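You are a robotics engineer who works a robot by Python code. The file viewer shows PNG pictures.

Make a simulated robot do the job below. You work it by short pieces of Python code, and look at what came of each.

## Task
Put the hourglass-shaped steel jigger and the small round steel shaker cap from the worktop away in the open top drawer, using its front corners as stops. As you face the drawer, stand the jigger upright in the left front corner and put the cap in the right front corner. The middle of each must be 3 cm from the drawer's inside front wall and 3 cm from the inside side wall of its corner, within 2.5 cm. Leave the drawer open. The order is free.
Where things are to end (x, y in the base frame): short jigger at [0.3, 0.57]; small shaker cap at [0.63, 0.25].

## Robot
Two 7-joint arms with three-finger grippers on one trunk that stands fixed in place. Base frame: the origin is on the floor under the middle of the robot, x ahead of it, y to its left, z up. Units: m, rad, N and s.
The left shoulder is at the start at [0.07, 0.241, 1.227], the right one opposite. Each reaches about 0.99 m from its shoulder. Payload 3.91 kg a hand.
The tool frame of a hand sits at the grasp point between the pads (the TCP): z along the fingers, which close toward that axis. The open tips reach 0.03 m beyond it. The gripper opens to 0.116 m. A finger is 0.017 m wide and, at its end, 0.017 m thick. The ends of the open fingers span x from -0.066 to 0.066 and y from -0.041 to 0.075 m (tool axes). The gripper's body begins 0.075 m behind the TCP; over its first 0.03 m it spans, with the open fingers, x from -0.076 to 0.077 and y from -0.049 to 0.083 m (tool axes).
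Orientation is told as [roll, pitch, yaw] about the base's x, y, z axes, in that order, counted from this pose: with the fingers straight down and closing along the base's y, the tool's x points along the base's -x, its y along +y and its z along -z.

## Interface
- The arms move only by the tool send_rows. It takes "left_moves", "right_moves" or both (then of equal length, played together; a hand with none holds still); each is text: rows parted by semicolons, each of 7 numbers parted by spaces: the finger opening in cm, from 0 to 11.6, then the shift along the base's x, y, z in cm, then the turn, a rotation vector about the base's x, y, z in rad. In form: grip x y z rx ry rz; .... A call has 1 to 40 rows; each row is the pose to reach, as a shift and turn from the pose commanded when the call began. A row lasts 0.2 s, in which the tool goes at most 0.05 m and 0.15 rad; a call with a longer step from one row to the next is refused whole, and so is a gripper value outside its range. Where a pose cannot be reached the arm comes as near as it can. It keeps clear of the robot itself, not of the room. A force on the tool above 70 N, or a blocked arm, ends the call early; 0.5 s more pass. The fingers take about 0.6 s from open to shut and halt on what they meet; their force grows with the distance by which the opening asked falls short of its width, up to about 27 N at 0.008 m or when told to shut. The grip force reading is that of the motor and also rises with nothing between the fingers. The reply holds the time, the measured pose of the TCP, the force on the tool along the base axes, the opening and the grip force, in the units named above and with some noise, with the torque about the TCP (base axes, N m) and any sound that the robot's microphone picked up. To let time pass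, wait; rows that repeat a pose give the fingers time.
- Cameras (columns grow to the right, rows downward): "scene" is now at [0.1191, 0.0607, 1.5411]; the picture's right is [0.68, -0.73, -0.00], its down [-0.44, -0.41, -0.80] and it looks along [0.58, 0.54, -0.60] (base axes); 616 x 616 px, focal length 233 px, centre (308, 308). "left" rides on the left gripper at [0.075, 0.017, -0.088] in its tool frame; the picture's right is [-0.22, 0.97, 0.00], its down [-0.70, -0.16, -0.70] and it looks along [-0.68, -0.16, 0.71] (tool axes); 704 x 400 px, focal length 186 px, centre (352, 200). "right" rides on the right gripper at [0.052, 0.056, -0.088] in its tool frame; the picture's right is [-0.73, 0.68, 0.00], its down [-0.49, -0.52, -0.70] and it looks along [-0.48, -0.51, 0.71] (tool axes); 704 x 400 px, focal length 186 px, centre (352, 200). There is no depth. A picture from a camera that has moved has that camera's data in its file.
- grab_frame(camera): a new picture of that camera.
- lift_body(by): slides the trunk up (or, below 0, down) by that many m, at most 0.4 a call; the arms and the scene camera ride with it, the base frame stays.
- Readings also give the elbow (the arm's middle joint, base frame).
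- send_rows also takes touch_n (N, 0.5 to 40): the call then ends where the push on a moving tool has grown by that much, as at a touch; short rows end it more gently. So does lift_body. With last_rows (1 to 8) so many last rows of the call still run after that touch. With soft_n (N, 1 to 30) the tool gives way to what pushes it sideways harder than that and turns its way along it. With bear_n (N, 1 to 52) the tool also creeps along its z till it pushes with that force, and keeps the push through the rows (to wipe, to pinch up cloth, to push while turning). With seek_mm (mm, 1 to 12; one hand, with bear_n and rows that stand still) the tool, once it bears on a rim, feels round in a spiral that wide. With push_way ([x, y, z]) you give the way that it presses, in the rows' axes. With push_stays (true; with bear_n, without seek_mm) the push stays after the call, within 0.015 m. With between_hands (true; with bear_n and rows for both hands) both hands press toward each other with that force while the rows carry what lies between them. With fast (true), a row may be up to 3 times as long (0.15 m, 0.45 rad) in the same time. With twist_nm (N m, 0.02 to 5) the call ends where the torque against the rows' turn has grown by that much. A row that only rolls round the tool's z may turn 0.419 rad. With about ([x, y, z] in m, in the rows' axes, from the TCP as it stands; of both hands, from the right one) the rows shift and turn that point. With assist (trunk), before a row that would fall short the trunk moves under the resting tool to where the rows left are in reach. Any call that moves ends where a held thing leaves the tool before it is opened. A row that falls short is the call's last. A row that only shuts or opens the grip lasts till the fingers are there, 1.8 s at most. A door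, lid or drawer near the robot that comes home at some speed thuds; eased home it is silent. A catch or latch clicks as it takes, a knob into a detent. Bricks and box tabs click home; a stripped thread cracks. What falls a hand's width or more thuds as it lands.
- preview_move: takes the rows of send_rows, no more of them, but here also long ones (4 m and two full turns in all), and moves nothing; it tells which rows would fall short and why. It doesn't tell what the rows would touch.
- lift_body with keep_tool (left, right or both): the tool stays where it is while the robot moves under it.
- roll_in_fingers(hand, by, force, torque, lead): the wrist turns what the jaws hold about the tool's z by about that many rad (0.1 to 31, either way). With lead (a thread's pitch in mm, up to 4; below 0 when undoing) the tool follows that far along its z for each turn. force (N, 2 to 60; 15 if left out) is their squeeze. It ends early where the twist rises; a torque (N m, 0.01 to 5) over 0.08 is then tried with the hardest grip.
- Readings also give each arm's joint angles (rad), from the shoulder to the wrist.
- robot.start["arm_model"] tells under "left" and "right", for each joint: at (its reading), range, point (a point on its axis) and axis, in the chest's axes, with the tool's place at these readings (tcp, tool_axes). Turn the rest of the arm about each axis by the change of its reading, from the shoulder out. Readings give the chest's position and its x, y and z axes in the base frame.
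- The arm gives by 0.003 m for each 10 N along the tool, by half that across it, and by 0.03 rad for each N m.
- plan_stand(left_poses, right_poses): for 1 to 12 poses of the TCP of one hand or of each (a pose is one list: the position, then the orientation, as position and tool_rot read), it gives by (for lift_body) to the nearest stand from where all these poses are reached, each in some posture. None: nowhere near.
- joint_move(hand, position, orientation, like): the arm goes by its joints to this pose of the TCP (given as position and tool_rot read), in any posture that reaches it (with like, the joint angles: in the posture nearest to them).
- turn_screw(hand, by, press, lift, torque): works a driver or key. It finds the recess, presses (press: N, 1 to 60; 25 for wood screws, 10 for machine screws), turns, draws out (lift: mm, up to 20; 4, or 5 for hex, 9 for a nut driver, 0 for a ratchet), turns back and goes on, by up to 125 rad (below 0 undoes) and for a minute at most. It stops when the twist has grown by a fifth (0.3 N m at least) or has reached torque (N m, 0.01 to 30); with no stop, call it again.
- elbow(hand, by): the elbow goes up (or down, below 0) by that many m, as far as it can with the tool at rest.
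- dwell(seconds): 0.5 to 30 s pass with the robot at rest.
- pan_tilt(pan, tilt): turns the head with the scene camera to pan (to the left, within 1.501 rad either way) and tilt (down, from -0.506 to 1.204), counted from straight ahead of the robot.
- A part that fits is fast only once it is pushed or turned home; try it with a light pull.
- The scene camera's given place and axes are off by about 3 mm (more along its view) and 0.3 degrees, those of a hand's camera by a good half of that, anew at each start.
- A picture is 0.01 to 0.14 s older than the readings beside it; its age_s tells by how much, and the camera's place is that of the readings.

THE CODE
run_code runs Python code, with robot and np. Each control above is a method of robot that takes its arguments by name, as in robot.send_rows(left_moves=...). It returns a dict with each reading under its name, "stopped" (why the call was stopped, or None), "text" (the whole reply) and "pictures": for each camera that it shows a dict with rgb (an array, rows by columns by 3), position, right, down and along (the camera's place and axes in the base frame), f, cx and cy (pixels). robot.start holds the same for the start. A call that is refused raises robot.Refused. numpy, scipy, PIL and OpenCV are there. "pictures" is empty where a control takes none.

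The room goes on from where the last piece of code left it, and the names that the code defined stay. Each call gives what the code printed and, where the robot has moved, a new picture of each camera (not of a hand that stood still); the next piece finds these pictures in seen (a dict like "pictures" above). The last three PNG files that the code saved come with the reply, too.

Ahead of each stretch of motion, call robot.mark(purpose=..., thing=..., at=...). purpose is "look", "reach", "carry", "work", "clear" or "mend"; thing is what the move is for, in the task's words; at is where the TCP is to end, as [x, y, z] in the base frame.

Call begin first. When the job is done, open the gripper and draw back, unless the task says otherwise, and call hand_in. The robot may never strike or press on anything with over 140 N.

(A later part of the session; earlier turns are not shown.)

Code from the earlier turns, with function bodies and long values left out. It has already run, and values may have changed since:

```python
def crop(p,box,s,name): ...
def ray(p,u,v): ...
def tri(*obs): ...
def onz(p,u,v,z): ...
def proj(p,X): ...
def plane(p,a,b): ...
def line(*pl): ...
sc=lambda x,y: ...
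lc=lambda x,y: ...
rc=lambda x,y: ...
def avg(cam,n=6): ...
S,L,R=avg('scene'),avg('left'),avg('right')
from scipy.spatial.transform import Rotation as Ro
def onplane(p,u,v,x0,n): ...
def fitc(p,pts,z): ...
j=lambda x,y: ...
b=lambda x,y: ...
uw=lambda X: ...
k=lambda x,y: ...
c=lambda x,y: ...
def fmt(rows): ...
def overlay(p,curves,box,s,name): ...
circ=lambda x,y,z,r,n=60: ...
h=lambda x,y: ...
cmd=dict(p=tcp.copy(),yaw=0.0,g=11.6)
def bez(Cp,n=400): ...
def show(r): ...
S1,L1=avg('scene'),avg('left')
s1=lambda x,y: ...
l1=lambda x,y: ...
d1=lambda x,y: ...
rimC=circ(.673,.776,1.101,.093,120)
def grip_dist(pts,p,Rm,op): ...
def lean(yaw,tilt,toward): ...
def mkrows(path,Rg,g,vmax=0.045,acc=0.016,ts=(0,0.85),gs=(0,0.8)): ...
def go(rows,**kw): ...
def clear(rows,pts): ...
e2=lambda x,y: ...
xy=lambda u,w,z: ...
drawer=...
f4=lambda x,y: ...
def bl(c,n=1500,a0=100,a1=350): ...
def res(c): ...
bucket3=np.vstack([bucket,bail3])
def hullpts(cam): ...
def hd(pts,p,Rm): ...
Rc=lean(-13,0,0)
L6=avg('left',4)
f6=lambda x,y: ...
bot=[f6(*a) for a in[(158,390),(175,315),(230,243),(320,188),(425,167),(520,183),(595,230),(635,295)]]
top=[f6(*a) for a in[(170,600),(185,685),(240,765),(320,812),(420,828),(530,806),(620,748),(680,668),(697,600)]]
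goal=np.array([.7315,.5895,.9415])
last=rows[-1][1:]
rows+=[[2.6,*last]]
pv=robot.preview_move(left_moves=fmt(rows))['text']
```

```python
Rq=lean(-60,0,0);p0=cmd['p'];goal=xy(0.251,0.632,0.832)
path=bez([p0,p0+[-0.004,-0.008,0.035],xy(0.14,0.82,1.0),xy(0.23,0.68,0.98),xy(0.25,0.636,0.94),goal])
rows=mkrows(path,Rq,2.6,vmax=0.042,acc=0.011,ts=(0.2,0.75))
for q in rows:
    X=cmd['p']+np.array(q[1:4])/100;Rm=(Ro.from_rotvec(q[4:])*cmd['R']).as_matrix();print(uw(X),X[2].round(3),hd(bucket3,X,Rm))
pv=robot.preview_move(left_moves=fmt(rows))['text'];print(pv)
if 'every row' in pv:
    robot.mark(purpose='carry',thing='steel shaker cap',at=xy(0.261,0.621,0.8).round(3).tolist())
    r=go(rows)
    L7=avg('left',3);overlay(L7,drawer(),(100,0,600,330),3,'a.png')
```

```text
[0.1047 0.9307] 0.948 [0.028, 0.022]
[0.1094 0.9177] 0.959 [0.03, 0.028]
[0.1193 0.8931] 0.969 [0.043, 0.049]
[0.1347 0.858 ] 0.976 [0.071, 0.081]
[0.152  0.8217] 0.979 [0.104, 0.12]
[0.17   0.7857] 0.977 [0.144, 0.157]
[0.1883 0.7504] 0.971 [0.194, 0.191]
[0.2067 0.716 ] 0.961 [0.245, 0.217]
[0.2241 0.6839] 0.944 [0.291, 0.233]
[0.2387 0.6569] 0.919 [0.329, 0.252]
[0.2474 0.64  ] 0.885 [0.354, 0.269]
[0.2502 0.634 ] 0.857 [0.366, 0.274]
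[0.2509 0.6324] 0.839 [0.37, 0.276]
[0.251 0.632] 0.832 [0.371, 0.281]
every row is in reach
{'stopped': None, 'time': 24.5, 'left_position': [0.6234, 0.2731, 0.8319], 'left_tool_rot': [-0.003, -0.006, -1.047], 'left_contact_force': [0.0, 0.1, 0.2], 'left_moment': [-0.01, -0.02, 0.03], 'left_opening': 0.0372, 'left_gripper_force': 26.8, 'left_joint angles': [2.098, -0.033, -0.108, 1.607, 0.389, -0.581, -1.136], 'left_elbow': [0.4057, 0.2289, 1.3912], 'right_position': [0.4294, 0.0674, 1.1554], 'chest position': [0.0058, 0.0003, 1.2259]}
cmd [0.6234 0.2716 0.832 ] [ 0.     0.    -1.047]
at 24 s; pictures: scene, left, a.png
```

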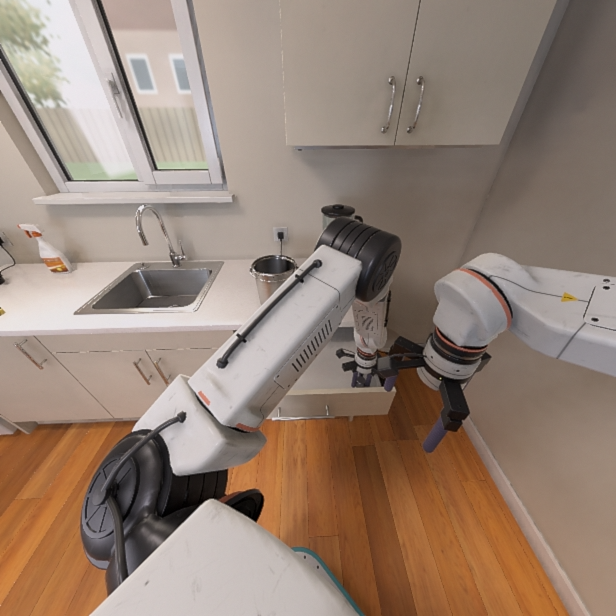

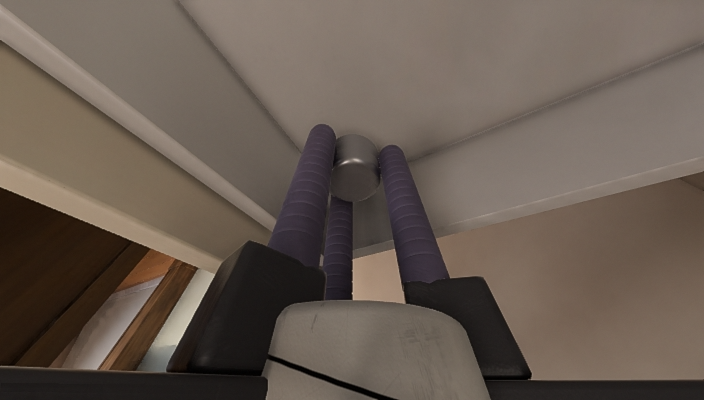

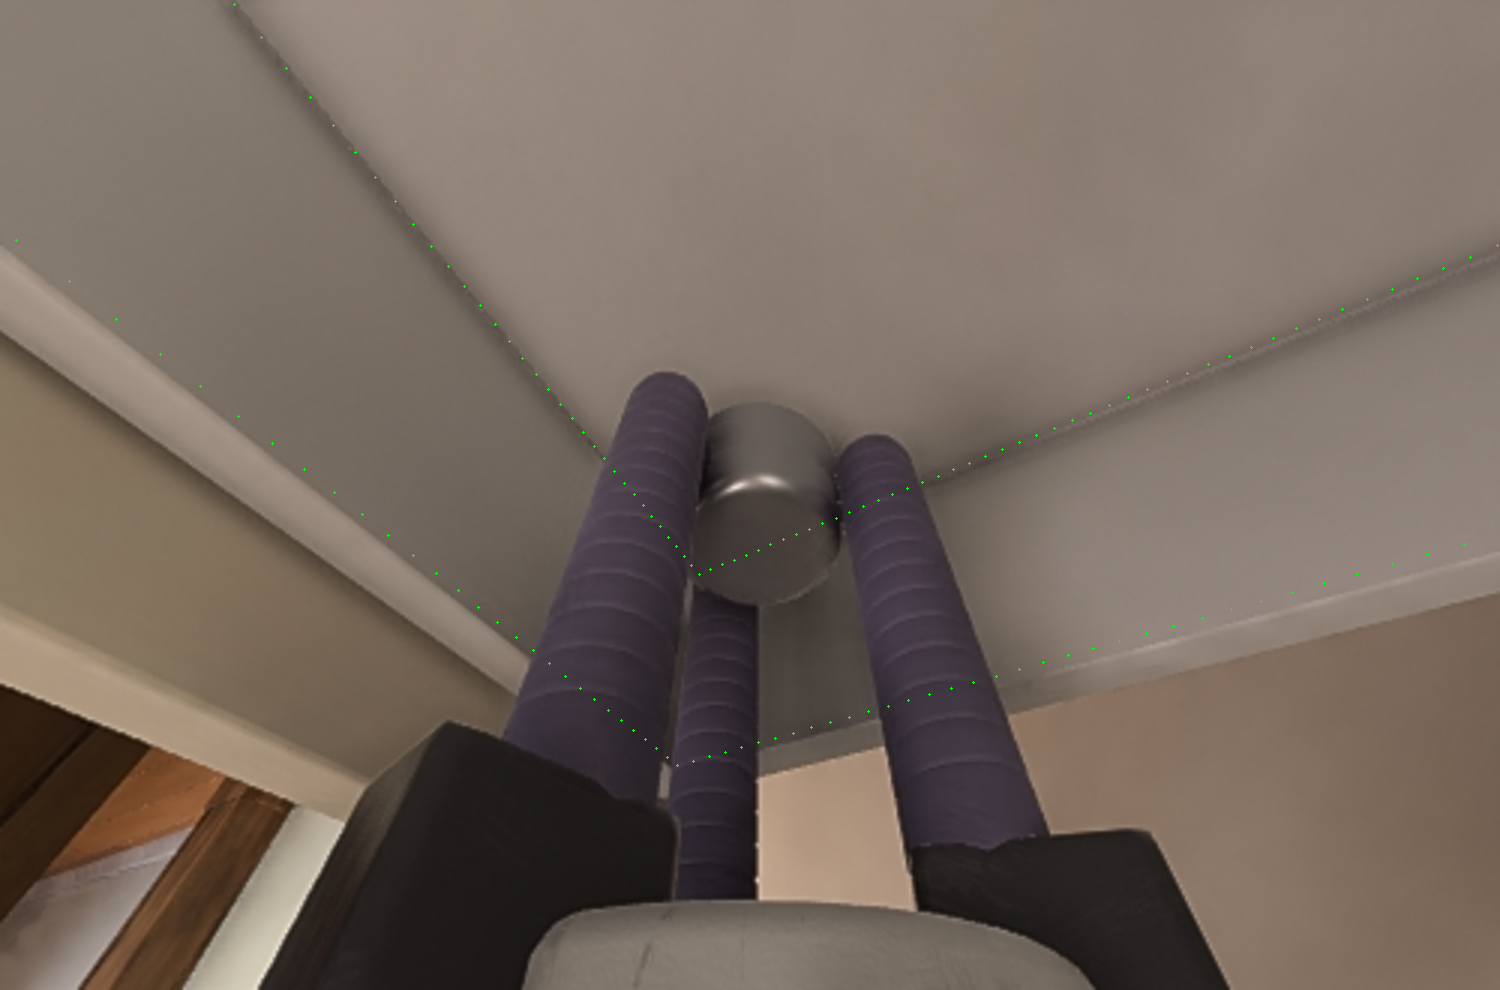

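```python
print(uw(onz(L7,*f4(1200,372),.764)),uw(onz(L7,*f4(400,212),.764)),uw(onz(L7,*f4(200,705),.8727)))
g1=xy(0.2605,0.621,0.808)
pts=[cmd['p']+(g1-cmd['p'])*np.array([.55,.55,.35]),cmd['p']+(g1-cmd['p'])*np.array([.9,.9,.72]),g1]+[g1-[0,0,0.002*i] for i in range(1,8)]
rows=[[2.6,*((p-cmd['p'])*100),0,0,0] for p in pts]
pv=robot.preview_move(left_moves=fmt(rows))['text'];print(pv)
if 'every row' in pv:
    robot.mark(purpose='carry',thing='steel shaker cap',at=xy(0.2605,0.621,0.8).round(3).tolist())
    r=go(rows,touch_n=2.5)
    L8=avg('left',3);overlay(L8,drawer(),(100,0,600,330),3,'a.png')
```

```text
[0.2969 0.7475] [0.1667 0.5827] [0.2039 0.565 ]
every row is in reach
{'stopped': "stopped in row 10 (left hand): the force on the tool changed by as much as was asked; the commanded pose now lies on the row's line, as far along as the tool got", 'time': 27.4, 'left_position': [0.6226, 0.2583, 0.7978], 'left_tool_rot': [-0.003, -0.006, -1.047], 'left_contact_force': [-0.2, 0.8, 0.0], 'left_moment': [-0.02, -0.02, -0.02], 'left_opening': 0.0372, 'left_gripper_force': 26.5, 'left_joint angles': [2.023, -0.051, -0.091, 1.569, 0.382, -0.538, -1.124], 'left_elbow': [0.4176, 0.2256, 1.3588], 'right_position': [0.4294, 0.067, 1.1568], 'chest position': [0.0058, 0.0002, 1.2259]}
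cmd [0.6226 0.2583 0.7978] [-0.003 -0.006 -1.047]
at 27 s; pictures: scene, left, a.png
```

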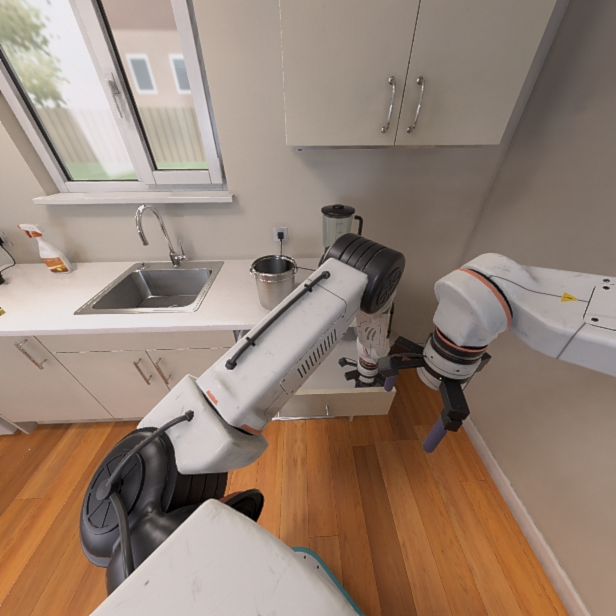

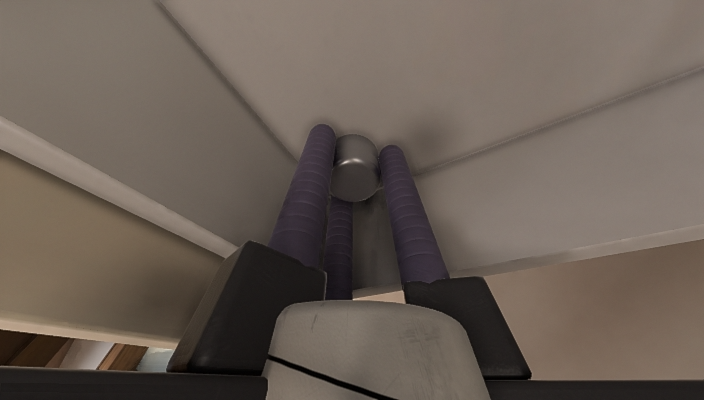

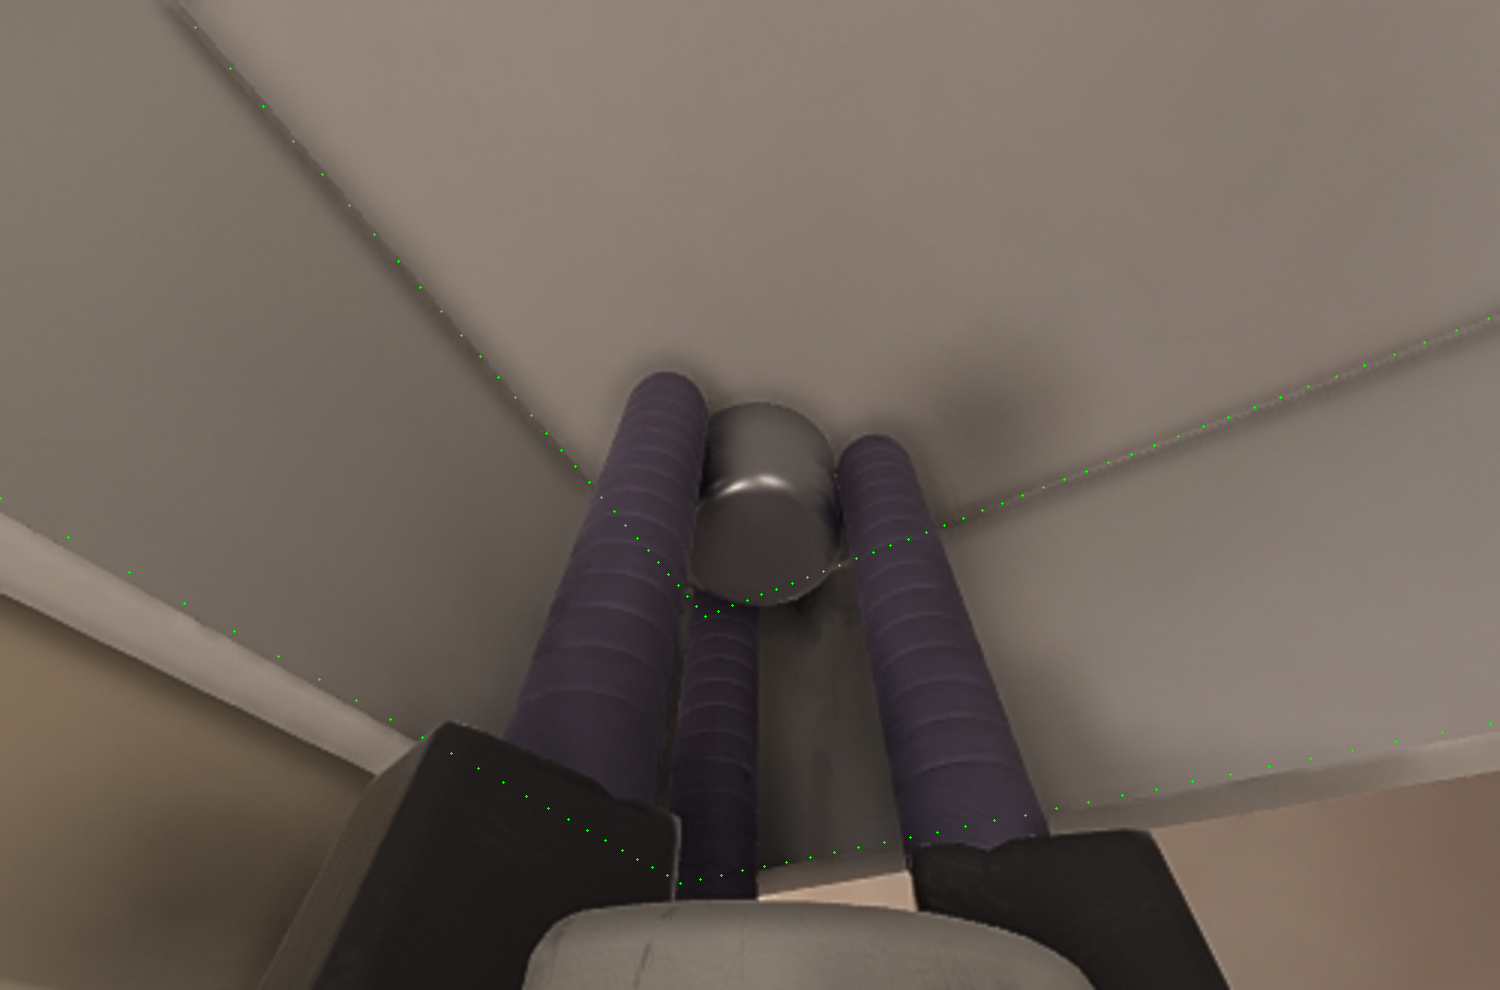

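```python
goal=xy(0.0,0.69,1.08)
robot.mark(purpose='clear',thing='steel shaker cap',at=goal.round(3).tolist())
p0=cmd['p'];p1=p0+[0,0.001,0.04]
path=np.vstack([np.linspace(p0,p1,40)[:-1],bez([p1,p1+[0,0.008,0.12],xy(0.16,0.68,1.05),goal])])
cmd['g']=4.7
rows=mkrows(path,lean(-90,0,0),11.6,vmax=0.045,acc=0.012,ts=(0.28,0.95),gs=(0.3,0.85))
pv=robot.preview_move(left_moves=fmt(rows))['text'];print(pv)
if 'every row' in pv:
    r=go([[4.7,0,0,0,0,0,0]])
    if r['stopped'] is None and r['left_opening']>0.043:
        r=go(rows)
        S9,L9=avg('scene',4),avg('left',4)
        marks=[circ(.3094,.567,.844,.023,24),circ(.3094,.567,.764,.019,24),circ(.6226,.2583,.764,.019,24),circ(.6226,.2583,.792,.018,24)]
        overlay(L9,marks+drawer(),(130,0,530,260),3,'a.png')
        overlay(S9,[rimC,circ(.673,.776,.903,.078)],(200,230,420,430),5,'b.png')
```

```text
every row is in reach
{'stopped': None, 'time': 28.3, 'left_position': [0.6227, 0.2587, 0.7978], 'left_tool_rot': [-0.003, -0.006, -1.047], 'left_contact_force': [0.0, -0.7, -0.1], 'left_mean force': [-0.06, -0.21, 0.51], 'left_moment': [0.04, 0.01, 0.03], 'left_opening': 0.0471, 'left_gripper_force': 0.0, 'left_joint angles': [2.023, -0.049, -0.091, 1.567, 0.382, -0.539, -1.124], 'left_elbow': [0.4178, 0.2241, 1.357], 'right_position': [0.4293, 0.067, 1.1569], 'chest position': [0.0057, 0.0002, 1.2259]}
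left_mean force: [-0.06, -0.21, 0.51]
right_mean force: [0.04, -0.16, -0.15]
cmd [0.6226 0.2583 0.7978] [-0.003 -0.006 -1.047]
{'stopped': None, 'time': 31.5, 'left_position': [0.4839, 0.4899, 1.0803], 'left_tool_rot': [-0.001, 0.003, -1.571], 'left_contact_force': [0.3, 0.9, 0.4], 'left_moment': [0.01, 0.01, -0.03], 'left_opening': 0.116, 'left_gripper_force': 0.0, 'left_joint angles': [2.854, 0.316, -0.44, 1.936, 0.04, -0.948, -1.691], 'left_elbow': [0.1972, 0.3693, 1.551], 'right_position': [0.4303, 0.0677, 1.1552], 'chest position': [0.0036, 0.0014, 1.2272]}
cmd [0.4862 0.4896 1.08  ] [ 0.     0.    -1.571]
at 31 s; pictures: scene, left, a.png, b.png
```

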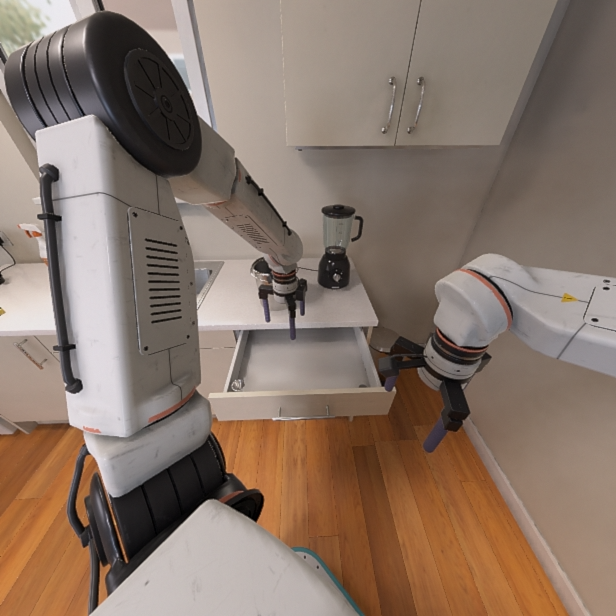

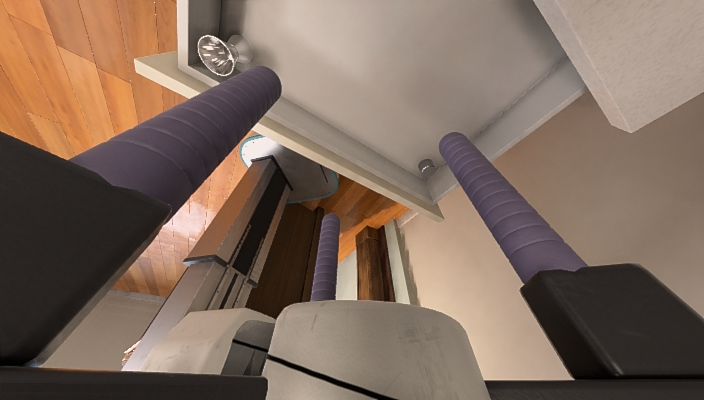

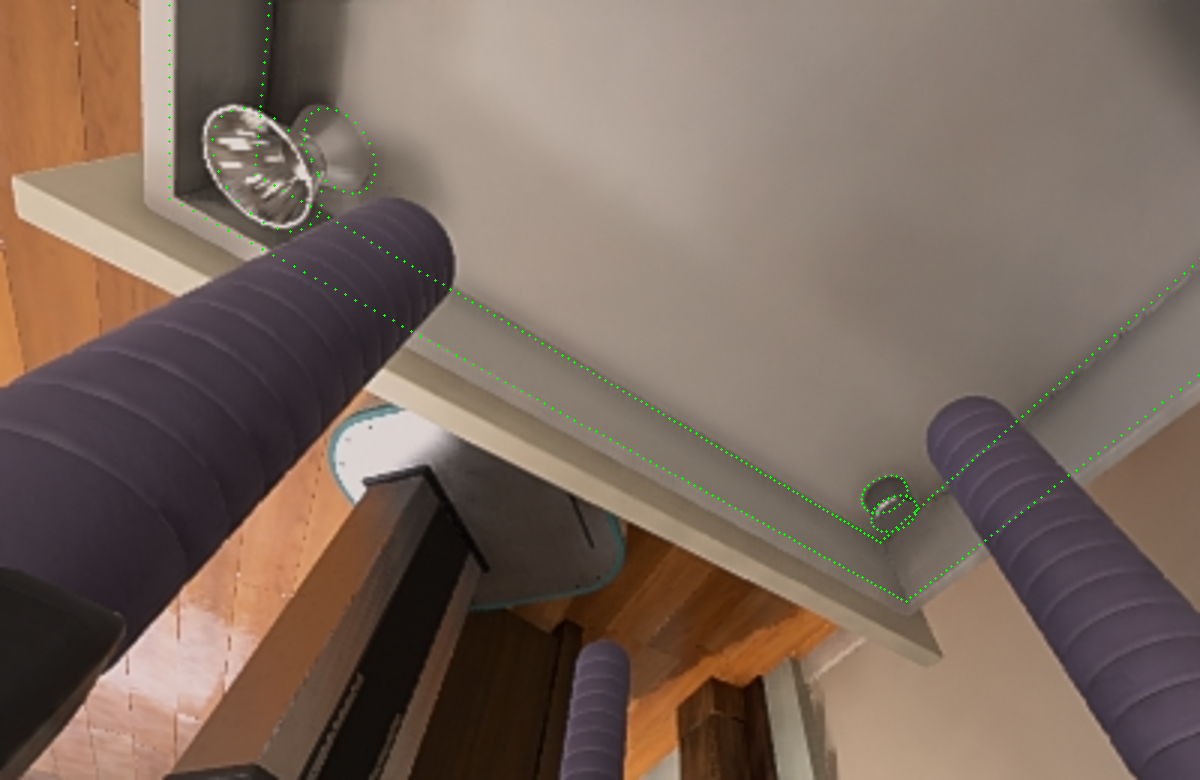

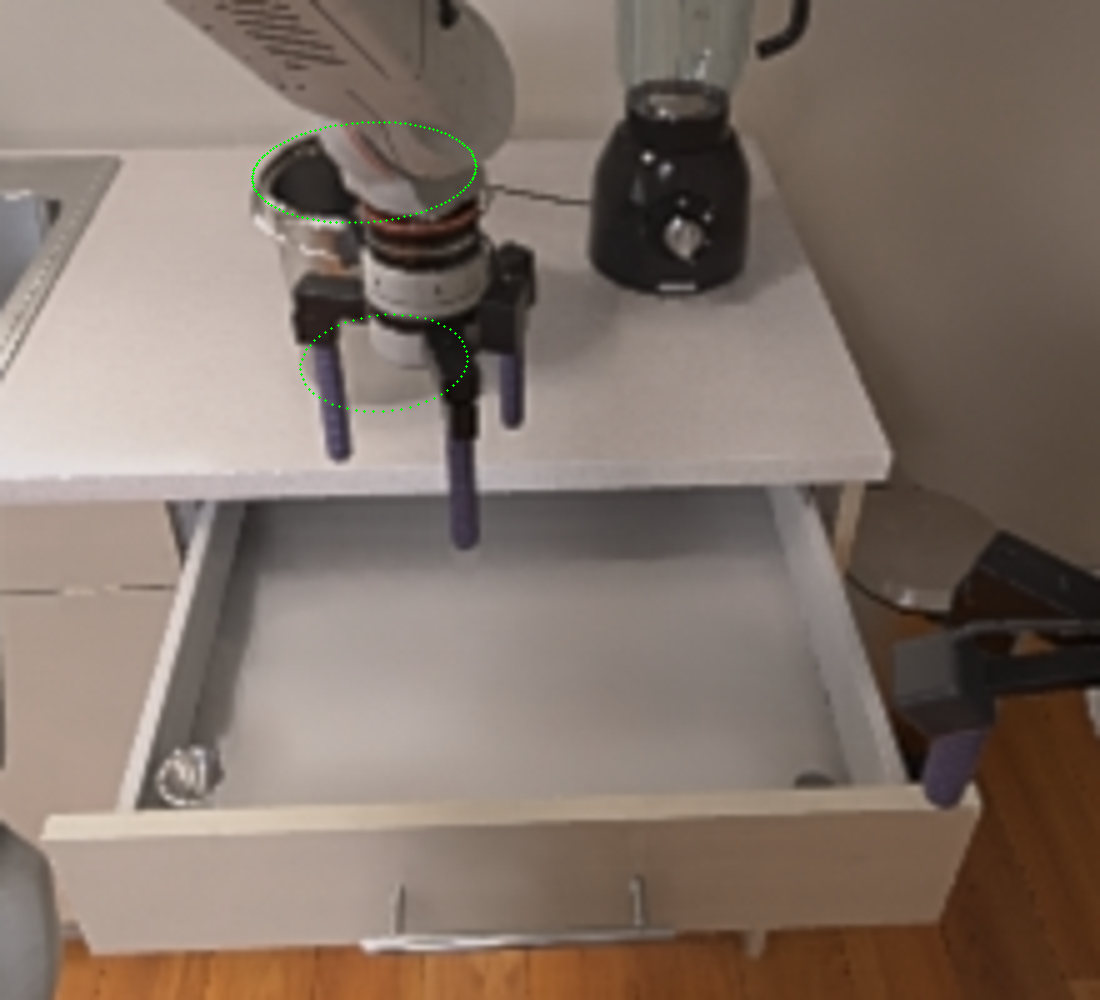

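Request:
hand_in()

```text
Handed in.
```

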